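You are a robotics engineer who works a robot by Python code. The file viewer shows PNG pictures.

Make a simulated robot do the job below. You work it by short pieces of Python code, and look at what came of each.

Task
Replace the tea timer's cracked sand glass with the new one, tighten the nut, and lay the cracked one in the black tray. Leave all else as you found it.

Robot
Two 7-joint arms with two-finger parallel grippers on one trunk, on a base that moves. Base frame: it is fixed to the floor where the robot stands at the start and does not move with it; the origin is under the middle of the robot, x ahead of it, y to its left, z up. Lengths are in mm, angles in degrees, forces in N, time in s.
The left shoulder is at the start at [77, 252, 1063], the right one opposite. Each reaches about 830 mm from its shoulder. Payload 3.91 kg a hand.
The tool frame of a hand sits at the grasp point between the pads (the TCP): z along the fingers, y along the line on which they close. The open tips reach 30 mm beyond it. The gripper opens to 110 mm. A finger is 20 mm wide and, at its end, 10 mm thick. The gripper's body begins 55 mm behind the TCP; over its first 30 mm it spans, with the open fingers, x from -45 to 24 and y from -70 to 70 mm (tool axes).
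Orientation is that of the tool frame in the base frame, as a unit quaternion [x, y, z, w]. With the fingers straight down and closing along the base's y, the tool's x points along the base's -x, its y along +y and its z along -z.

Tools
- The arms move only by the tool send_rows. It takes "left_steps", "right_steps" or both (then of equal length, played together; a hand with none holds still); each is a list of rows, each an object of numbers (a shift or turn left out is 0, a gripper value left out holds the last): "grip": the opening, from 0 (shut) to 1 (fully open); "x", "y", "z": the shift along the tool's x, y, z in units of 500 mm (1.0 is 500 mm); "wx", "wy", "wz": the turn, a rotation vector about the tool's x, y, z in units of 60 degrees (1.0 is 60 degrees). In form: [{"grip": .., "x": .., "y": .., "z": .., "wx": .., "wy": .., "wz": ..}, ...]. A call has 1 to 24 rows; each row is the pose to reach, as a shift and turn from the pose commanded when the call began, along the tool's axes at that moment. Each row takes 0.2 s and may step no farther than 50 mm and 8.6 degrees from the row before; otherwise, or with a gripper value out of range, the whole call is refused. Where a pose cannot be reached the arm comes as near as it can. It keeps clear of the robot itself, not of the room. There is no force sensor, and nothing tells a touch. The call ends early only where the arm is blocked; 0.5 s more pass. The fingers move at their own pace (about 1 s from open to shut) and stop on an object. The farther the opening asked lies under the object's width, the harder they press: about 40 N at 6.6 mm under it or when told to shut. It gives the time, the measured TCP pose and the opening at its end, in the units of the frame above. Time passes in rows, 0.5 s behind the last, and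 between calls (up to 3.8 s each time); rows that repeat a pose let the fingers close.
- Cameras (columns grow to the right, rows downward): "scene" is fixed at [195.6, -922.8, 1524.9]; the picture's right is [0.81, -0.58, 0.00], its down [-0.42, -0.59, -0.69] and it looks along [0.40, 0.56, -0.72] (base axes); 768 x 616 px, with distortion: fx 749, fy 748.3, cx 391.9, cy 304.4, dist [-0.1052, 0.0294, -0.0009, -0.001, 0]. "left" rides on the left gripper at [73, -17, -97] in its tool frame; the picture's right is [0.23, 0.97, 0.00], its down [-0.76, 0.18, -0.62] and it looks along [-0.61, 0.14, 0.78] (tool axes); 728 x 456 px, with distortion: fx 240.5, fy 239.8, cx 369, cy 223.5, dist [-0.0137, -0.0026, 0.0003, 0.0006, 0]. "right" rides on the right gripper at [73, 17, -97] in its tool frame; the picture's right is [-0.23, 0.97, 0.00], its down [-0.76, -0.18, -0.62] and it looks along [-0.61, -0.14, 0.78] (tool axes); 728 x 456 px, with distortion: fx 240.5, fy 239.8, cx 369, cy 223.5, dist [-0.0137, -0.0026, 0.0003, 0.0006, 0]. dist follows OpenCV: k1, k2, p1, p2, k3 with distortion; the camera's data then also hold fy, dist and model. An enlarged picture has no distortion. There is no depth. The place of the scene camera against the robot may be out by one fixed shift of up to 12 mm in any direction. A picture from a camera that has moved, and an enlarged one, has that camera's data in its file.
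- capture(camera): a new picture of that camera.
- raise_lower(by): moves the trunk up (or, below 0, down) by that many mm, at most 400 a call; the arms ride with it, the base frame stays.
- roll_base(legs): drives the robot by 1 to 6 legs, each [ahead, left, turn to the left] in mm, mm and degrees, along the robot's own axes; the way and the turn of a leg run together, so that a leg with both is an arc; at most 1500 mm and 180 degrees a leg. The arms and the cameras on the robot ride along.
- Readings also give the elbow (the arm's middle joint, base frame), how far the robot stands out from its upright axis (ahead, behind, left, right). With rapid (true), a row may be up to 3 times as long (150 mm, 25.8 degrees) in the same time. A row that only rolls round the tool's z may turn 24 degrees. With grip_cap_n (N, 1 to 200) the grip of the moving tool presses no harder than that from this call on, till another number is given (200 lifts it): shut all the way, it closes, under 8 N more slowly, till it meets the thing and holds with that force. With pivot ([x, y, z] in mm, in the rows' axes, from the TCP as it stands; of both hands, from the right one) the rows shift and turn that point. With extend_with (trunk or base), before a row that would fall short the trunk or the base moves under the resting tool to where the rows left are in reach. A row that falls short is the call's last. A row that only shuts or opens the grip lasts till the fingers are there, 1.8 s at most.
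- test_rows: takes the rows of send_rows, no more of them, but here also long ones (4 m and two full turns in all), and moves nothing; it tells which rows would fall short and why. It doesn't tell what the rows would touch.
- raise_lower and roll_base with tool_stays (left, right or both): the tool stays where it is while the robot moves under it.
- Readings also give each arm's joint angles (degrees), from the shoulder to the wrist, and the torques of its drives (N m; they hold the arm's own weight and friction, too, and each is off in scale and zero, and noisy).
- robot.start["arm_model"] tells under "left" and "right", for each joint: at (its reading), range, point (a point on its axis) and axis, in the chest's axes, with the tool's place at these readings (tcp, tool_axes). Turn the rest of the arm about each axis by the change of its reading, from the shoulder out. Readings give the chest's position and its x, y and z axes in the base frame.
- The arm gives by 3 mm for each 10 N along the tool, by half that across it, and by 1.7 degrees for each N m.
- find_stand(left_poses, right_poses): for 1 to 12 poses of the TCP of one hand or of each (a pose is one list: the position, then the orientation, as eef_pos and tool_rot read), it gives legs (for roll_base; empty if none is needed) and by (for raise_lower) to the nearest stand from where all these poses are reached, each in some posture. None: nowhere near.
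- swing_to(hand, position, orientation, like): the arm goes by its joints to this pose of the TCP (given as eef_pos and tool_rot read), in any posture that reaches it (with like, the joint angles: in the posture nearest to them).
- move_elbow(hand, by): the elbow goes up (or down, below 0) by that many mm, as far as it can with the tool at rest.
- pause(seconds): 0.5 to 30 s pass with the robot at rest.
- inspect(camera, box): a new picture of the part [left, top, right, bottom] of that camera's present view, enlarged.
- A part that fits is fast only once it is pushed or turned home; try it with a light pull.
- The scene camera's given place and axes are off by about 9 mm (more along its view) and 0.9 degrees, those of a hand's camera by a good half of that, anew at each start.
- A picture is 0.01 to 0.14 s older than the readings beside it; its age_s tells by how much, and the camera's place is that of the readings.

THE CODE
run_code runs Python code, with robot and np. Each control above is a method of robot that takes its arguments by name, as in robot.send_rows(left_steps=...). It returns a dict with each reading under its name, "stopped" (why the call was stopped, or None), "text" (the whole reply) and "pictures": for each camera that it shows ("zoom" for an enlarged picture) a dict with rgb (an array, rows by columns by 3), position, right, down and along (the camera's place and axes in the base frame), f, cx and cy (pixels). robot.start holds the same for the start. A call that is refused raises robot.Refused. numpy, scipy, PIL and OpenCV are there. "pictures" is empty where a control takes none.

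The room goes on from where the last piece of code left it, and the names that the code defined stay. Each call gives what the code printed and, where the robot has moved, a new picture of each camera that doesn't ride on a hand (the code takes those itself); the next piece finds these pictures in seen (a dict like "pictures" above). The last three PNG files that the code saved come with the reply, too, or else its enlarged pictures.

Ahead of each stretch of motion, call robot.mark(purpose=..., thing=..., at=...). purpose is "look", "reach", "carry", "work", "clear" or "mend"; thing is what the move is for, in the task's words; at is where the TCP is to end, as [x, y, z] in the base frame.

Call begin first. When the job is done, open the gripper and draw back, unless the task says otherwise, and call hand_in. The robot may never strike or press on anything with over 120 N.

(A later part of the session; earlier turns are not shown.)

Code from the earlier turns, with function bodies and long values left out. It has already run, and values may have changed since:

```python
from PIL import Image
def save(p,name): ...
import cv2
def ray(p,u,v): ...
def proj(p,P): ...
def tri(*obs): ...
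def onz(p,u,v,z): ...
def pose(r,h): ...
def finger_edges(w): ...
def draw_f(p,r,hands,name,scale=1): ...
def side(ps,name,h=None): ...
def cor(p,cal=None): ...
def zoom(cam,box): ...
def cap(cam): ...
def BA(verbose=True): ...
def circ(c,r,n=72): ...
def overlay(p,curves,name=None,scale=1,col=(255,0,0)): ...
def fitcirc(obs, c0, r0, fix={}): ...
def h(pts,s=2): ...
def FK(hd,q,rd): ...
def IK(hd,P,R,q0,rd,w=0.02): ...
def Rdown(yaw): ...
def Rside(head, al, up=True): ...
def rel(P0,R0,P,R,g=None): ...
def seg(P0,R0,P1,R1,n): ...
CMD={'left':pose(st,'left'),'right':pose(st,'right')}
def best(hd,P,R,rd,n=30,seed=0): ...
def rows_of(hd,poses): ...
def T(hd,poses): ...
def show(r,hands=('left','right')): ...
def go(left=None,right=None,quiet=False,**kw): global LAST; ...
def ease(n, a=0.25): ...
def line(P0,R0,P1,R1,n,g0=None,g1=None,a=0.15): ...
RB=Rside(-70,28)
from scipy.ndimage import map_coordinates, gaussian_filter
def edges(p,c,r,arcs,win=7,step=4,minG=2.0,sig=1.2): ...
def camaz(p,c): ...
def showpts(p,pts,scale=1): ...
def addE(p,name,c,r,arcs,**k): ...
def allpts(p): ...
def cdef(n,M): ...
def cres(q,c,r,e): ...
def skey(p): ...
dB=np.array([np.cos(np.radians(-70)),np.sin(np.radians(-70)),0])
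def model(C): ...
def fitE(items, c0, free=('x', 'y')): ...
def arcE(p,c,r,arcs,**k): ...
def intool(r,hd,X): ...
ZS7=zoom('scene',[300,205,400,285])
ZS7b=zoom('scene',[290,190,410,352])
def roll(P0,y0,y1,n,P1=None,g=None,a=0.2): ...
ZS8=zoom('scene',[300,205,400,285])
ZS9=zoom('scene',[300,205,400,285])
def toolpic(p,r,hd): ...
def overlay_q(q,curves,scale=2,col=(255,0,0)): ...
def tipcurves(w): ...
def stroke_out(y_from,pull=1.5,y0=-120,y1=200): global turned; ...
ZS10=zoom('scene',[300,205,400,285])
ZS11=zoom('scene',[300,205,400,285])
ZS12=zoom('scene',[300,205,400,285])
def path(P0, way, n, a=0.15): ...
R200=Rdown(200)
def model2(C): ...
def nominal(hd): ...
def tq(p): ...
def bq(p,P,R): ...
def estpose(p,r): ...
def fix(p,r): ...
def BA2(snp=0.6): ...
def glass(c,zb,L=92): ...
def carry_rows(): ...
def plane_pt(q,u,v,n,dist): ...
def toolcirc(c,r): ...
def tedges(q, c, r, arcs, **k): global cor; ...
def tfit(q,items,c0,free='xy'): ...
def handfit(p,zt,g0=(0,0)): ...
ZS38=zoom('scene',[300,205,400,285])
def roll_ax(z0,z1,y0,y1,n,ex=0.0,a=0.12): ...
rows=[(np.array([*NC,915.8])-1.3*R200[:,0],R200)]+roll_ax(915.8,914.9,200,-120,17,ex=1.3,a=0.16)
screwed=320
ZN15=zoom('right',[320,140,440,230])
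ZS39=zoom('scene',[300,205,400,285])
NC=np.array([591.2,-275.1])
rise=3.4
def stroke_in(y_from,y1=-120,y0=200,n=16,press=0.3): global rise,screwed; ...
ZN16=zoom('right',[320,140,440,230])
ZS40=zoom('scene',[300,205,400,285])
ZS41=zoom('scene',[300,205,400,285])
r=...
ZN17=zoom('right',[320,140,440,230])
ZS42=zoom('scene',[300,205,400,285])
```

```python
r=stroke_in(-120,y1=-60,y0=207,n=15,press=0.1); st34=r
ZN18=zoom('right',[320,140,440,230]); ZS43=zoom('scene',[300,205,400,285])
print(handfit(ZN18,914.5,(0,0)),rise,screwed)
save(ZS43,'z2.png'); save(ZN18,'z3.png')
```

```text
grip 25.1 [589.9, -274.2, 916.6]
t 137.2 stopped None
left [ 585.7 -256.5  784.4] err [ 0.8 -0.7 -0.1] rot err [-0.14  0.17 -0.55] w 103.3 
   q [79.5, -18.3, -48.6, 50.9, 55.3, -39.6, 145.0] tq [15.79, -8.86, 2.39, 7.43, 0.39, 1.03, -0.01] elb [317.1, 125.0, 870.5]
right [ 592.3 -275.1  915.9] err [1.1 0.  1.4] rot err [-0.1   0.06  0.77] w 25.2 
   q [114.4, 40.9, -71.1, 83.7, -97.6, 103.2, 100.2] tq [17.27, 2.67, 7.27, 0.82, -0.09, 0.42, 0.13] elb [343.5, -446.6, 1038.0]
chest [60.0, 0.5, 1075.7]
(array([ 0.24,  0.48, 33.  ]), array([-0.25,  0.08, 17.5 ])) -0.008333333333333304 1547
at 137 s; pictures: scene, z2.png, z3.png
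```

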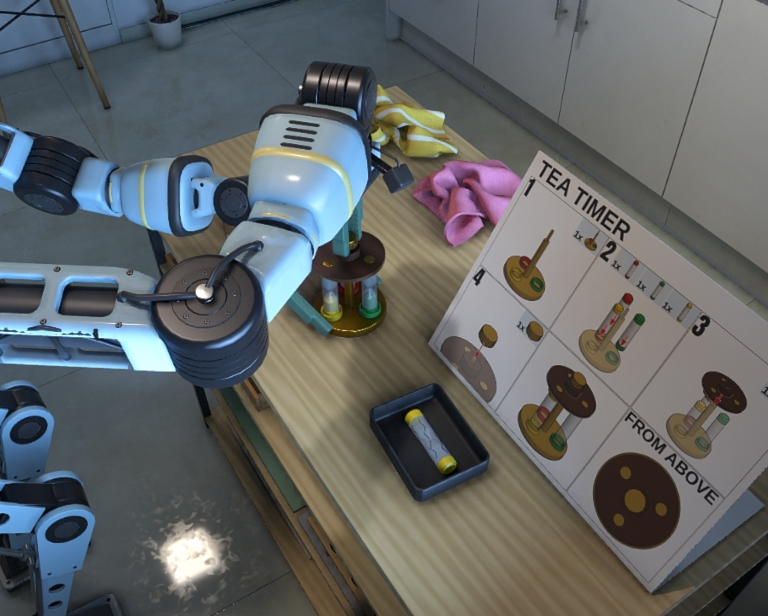

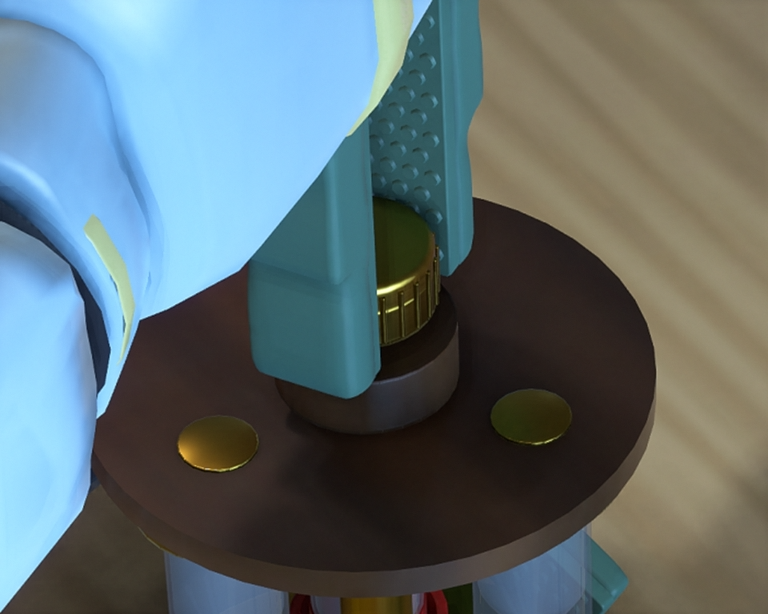

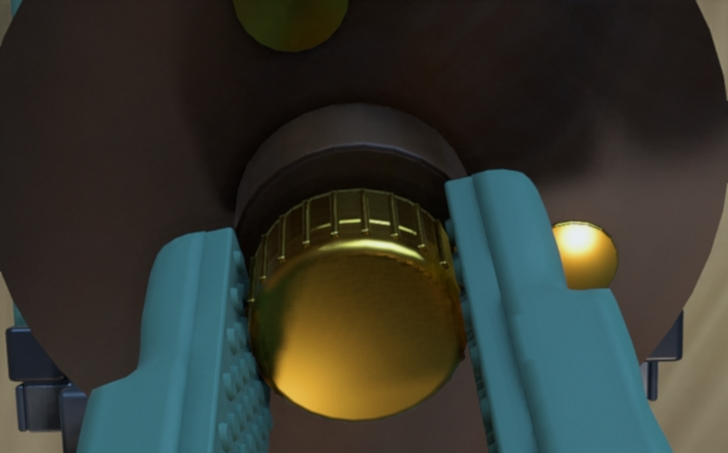

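```python
Pc=CMD['right'][0]+[0,0,0.3]
r=go(right=roll(Pc,-60,-82,4,a=0.25)); st35=r
ZN19=zoom('right',[320,140,440,230]); ZS44=zoom('scene',[300,205,400,285])
Image.fromarray(np.concatenate([ZN18['rgb'],ZN19['rgb']],0)).save('z1.png'); save(ZS44,'z2.png')
```

```text
t 138.3 stopped None
left [ 585.6 -256.5  784.4] err [ 0.7 -0.7 -0.1] rot err [-0.14  0.17 -0.55] w 103.3 
   q [79.6, -18.2, -48.6, 50.9, 55.4, -39.6, 144.8] tq [16.03, -9.28, 2.15, 7.05, 0.3, 0.83, 0.18] elb [317.1, 125.0, 870.5]
right [ 591.4 -274.9  914.8] err [0.2 0.2 0. ] rot err [-0.08 -0.09  0.35] w 25.0 
   q [113.7, 40.9, -69.9, 83.7, -98.2, 103.7, 122.3] tq [18.22, 2.22, 8.69, 1.5, -0.09, -0.12, 0.08] elb [347.0, -449.0, 1034.8]
chest [59.9, 0.2, 1075.7]
at 138 s; pictures: scene, z1.png, z2.png
```

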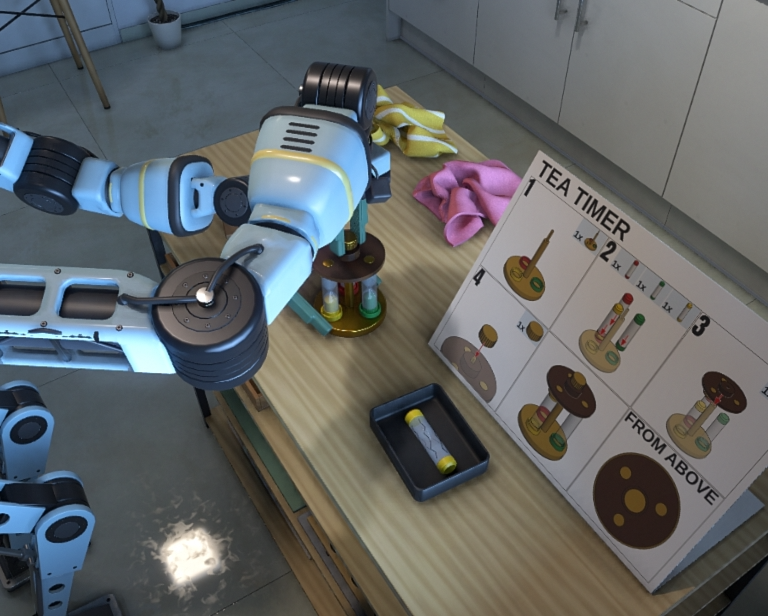

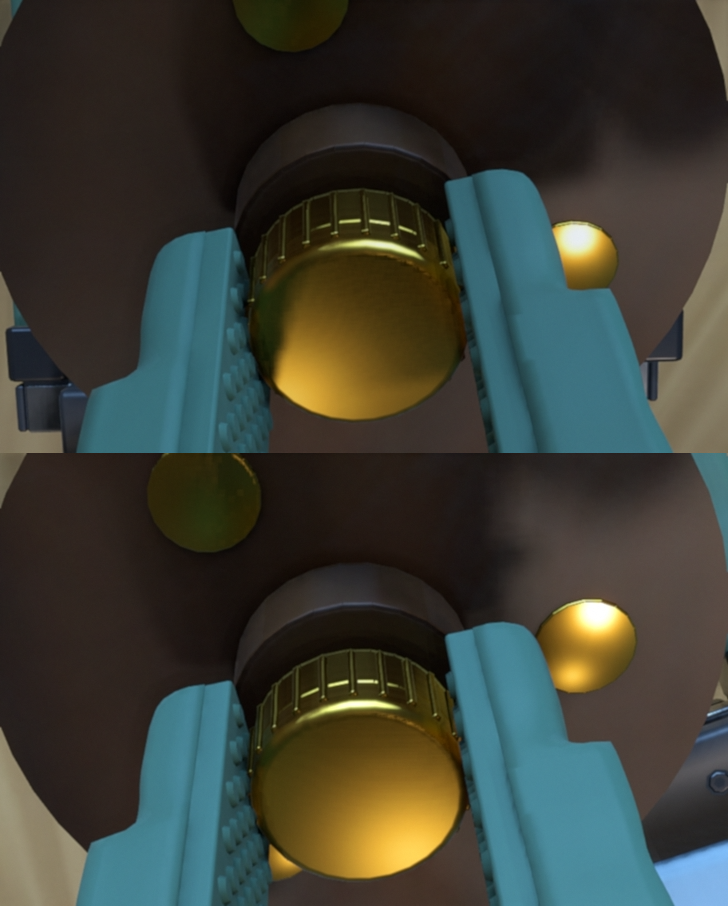

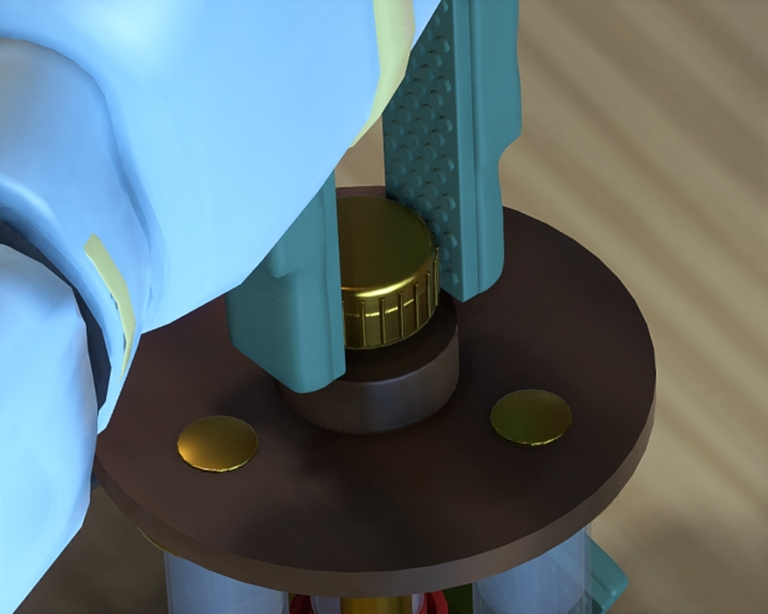

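```python
def shift(a,b,box,rng=25):
    # place of a's patch in b, minus its place in a
    A=cv2.cvtColor(a['rgb'],cv2.COLOR_RGB2GRAY).astype(np.float32); B=cv2.cvtColor(b['rgb'],cv2.COLOR_RGB2GRAY).astype(np.float32)
    def g(I): I=cv2.GaussianBlur(np.log(I+10),(0,0),1.2); return np.hypot(cv2.Sobel(I,cv2.CV_32F,1,0),cv2.Sobel(I,cv2.CV_32F,0,1))
    A,B=g(A),g(B); l,t,r_,b_=box
    m=cv2.matchTemplate(B[t-rng:b_+rng,l-rng:r_+rng],A[t:b_,l:r_],cv2.TM_CCOEFF_NORMED); j,i=np.unravel_index(m.argmax(),m.shape)
    f=lambda a,b,c:0.5*(a-c)/(a-2*b+c)
    return np.array([i-rng+f(*m[j,i-1:i+2]),j-rng+f(*m[j-1:j+2,i])]).round(2),round(float(m.max()),2)
def vedge(p,u0,u1,v0,v1):
    I=gaussian_filter(p['rgb'].astype(float),(1,1,0)); I=np.log(I+10); out=[]
    for u in range(u0,u1):
        g=np.linalg.norm(I[v0+1:v1+1,u]-I[v0-1:v1-1,u],axis=1); i=g.argmax(); w=g[max(i-2,0):i+3]**3
        out.append(v0+(np.arange(max(i-2,0),max(i-2,0)+len(w))*w).sum()/w.sum())
    return round(float(np.median(out)),2)
for nm,p in (('orig',ZS7),('180',ZS8),('300',ZS9),('620',ZS10),('940',ZS11),('1260',ZS12),('in0',ZS38),('in320',ZS39),('in640',ZS40),('in960',ZS41),('in1280',ZS42),('now',ZS44)):
    sg,_=shift(ZS7,p,(480,385,570,450)); sy,_=shift(ZS7,p,(165,410,255,475)); s=(sg+sy)/2; du=int(round(s[0]))
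    top=vedge(p,346+du,366+du,172,204) ; bot=vedge(p,346+du,366+du,328,357)
    print(nm,'studs',sg,sy,'top',round(top-s[1],1),'bottom',round(bot-s[1],1),'plate rim',round(vedge(p,350+du,390+du,583,602)-s[1],1))
a=np.concatenate([ZS7['rgb'][150:470,220:520],ZS42['rgb'][150:470,220:520],ZS44['rgb'][150:470,220:520]],1)
Image.fromarray((255*(a/255.)**0.6).astype(np.uint8)).resize((1530,544),Image.BICUBIC).save('z1.png')
```

```text
orig studs [ 0. -0.] [-0. -0.] top 186.0 bottom 352.3 plate rim 597.6
180 studs [ 3.9  -2.09] [ 4.39 -1.48] top 186.3 bottom 350.4 plate rim 597.5
300 studs [ 3.39 -2.01] [ 3.71 -0.81] top 185.8 bottom 348.9 plate rim 597.7
620 studs [ 9.27 -4.01] [ 9.52 -4.82] top 186.5 bottom 344.6 plate rim 597.3
940 studs [ 6.03 -2.87] [ 6.2  -2.72] top 185.8 bottom 341.1 plate rim 597.7
1260 studs [ 4.91 -3.63] [ 5.05 -2.79] top 183.2 bottom 337.3 plate rim 597.7
in0 studs [ 5.56 -1.38] [6.15 1.33] top 177.7 bottom 331.4 plate rim 597.5
in320 studs [ 6.13 -1.25] [6.36 1.26] top 181.9 bottom 336.0 plate rim 597.7
in640 studs [ 6.29 -1.16] [6.56 1.29] top 185.7 bottom 339.7 plate rim 597.6
in960 studs [ 6.27 -1.28] [6.69 1.24] top 186.0 bottom 343.5 plate rim 597.5
in1280 studs [ 6.34 -1.34] [6.92 1.07] top 185.9 bottom 347.3 plate rim 597.3
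now studs [ 6.1  -0.47] [6.79 0.88] top 185.8 bottom 349.0 plate rim 597.5
at 138 s; pictures: z1.png
```

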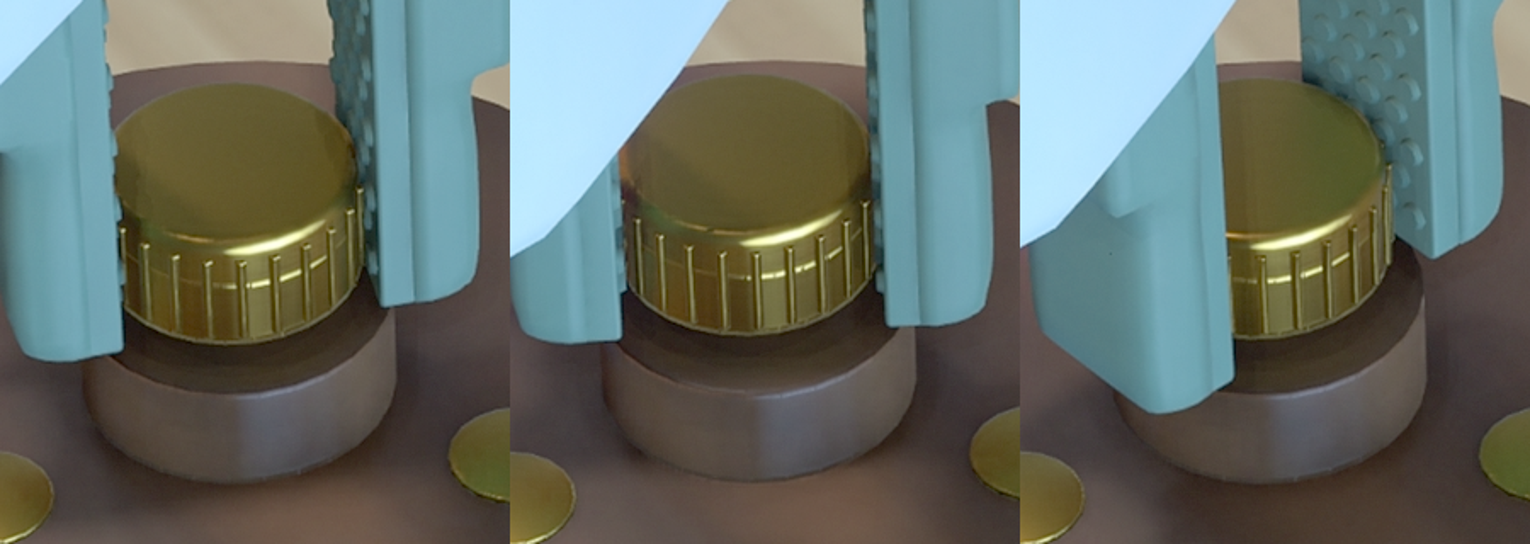

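```python
ZS45=zoom('scene',[290,190,410,352])
print('ribs',shift(ZS43,ZS44,(384,285,425,335),rng=7),'stud',shift(ZS43,ZS44,(480,385,570,450)))
sb=[shift(ZS7b,ZS45,b,rng=10) for b in ((415,440,505,495),(330,505,500,570),(272,470,350,502))]; print(sb)
sn=shift(ZS7b,ZS45,(366,196,400,236),rng=6); print('nut',sn)
s=np.mean([a for a,_ in sb],0)
print(vedge(ZS7b,364,378,222,238),vedge(ZS45,366,380,222,238)-s[1],s)
print('plate',shift(ZS7b,ZS45,(430,245,480,282),rng=10),shift(ZS7b,ZS45,(275,258,325,295),rng=10))
Image.fromarray(np.concatenate([ZS7b['rgb'][:,200:580],ZS45['rgb'][:,200:580]],1)).save('z1.png')
```

```text
ribs (array([-0.33,  0.16]), 0.92) stud (array([-0.14,  0.33]), 0.96)
[(array([ 1.98, -1.72]), 0.96), (array([ 2.27, -1.83]), 0.98), (array([ 2.42, -1.98]), 0.92)]
nut (array([ 0.8 , -1.24]), 0.9)
231.35 231.66333333333333 [ 2.22 -1.84]
plate (array([ 3.06, -0.24]), 0.95) (array([3.02, 0.28]), 0.92)
at 138 s; pictures: z1.png
```

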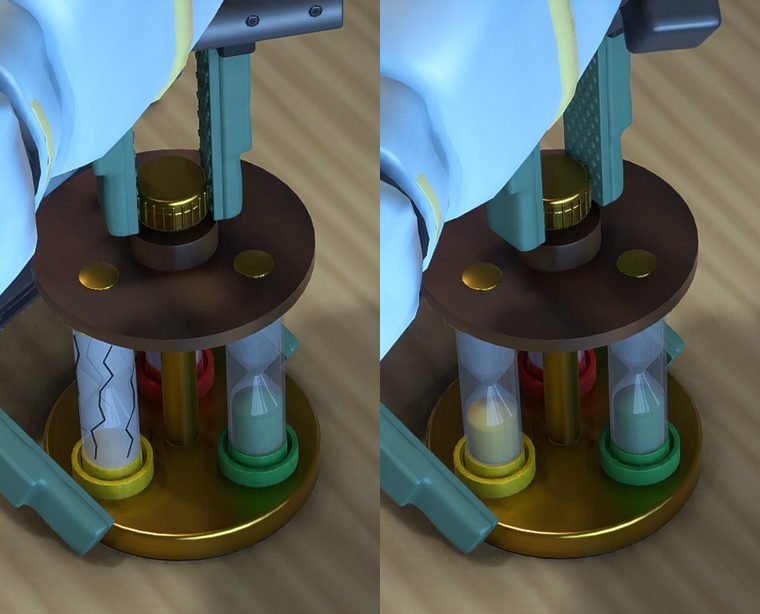

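```python
Pr,Rr=CMD['right']; Pl=CMD['left'][0]
Er=np.array([480,-440,1000.]); El=np.array([525,-70,930.])
rp=path(Pr+[0,0,1],[Pr+[0,0,30],Pr+[-25,-35,65],Er],11,a=0.3)
Rp=[(Pr+[0,0,1],Rr,50),(Pr+[0,0,1],Rr,50)]+[(p,Rr,g) for p,g in zip(rp,[50,50,50,60,70,80,90,100,110,110,110])]
lp=path(Pl,[Pl-35*dB+[0,0,16],Pl-90*dB+[0,0,55],El],10,a=0.3)
Lp=[(Pl,RB,None),(Pl,RB,110),(Pl,RB,110)]+[(p,RB,110) for p in lp]
T('left',Lp); T('right',Rp)
robot.mark(purpose='clear',thing='tea timer (let go with both hands)',at=list(Er))
r=go(Lp,Rp); st36=r
ZF=zoom('scene',[298,222,398,342]); ZF2=zoom('scene',[350,370,510,510]); ZF3=zoom('left',[250,0,550,200])
save(ZF,'z1.png'); save(ZF2,'z2.png'); save(ZF3,'z3.png')
```

```text
every row is in reach
every row is in reach
t 141.5 stopped None
left [525.4 -69.4 930.2] err [0.4 0.6 0.2] rot err [0.   0.17 0.04] w 110.0 
   q [68.6, -0.3, -29.3, 107.8, 48.8, -79.4, 162.4] tq [15.31, -5.58, 2.19, 5.03, 0.4, 0.99, -0.1] elb [297.0, 234.8, 810.1]
right [ 480.5 -440.5 1000.3] err [ 0.5 -0.5  0.3] rot err [-0.24 -0.1  -0.13] w 109.6 
   q [127.3, 70.3, -74.3, 98.8, -85.2, 109.9, 111.6] tq [12.5, -0.19, 8.46, 0.1, 0.02, -0.09, -0.11] elb [214.4, -557.8, 1081.8]
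chest [59.5, 0.3, 1073.2]
at 142 s; pictures: scene, z1.png, z2.png, z3.png
```

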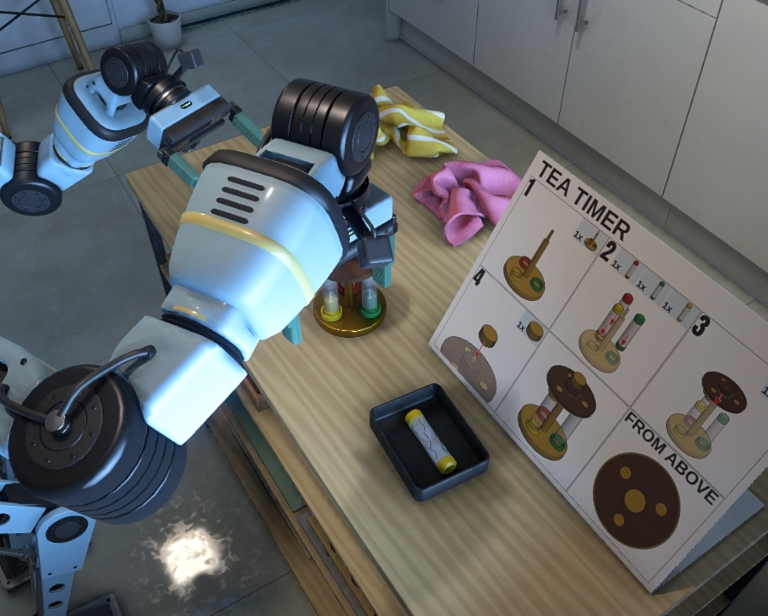

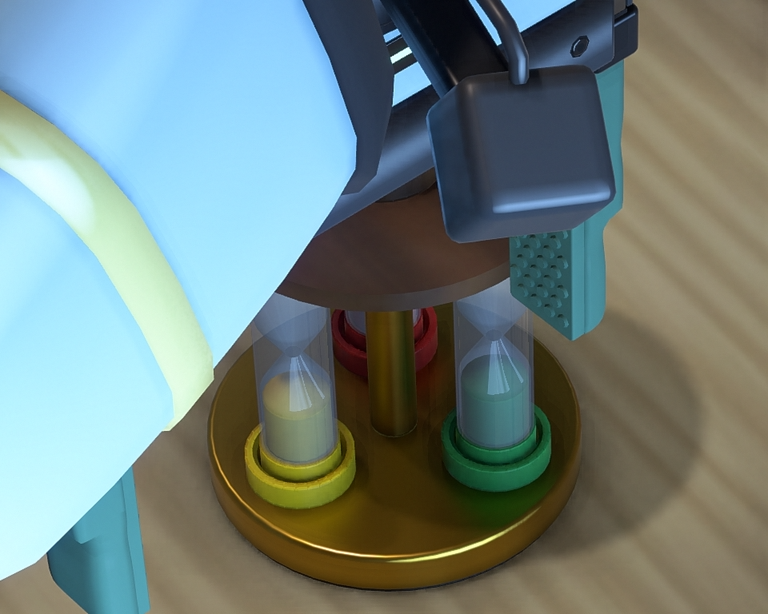

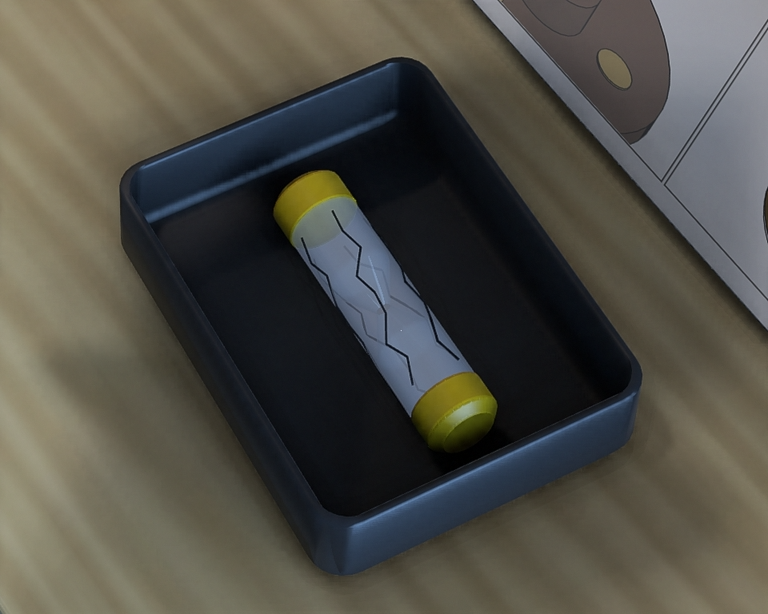

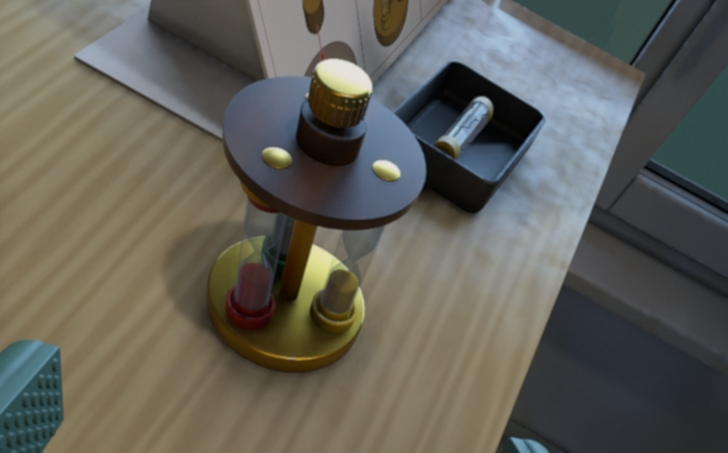

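Request:
hand_in()

```text
Handed in.
```

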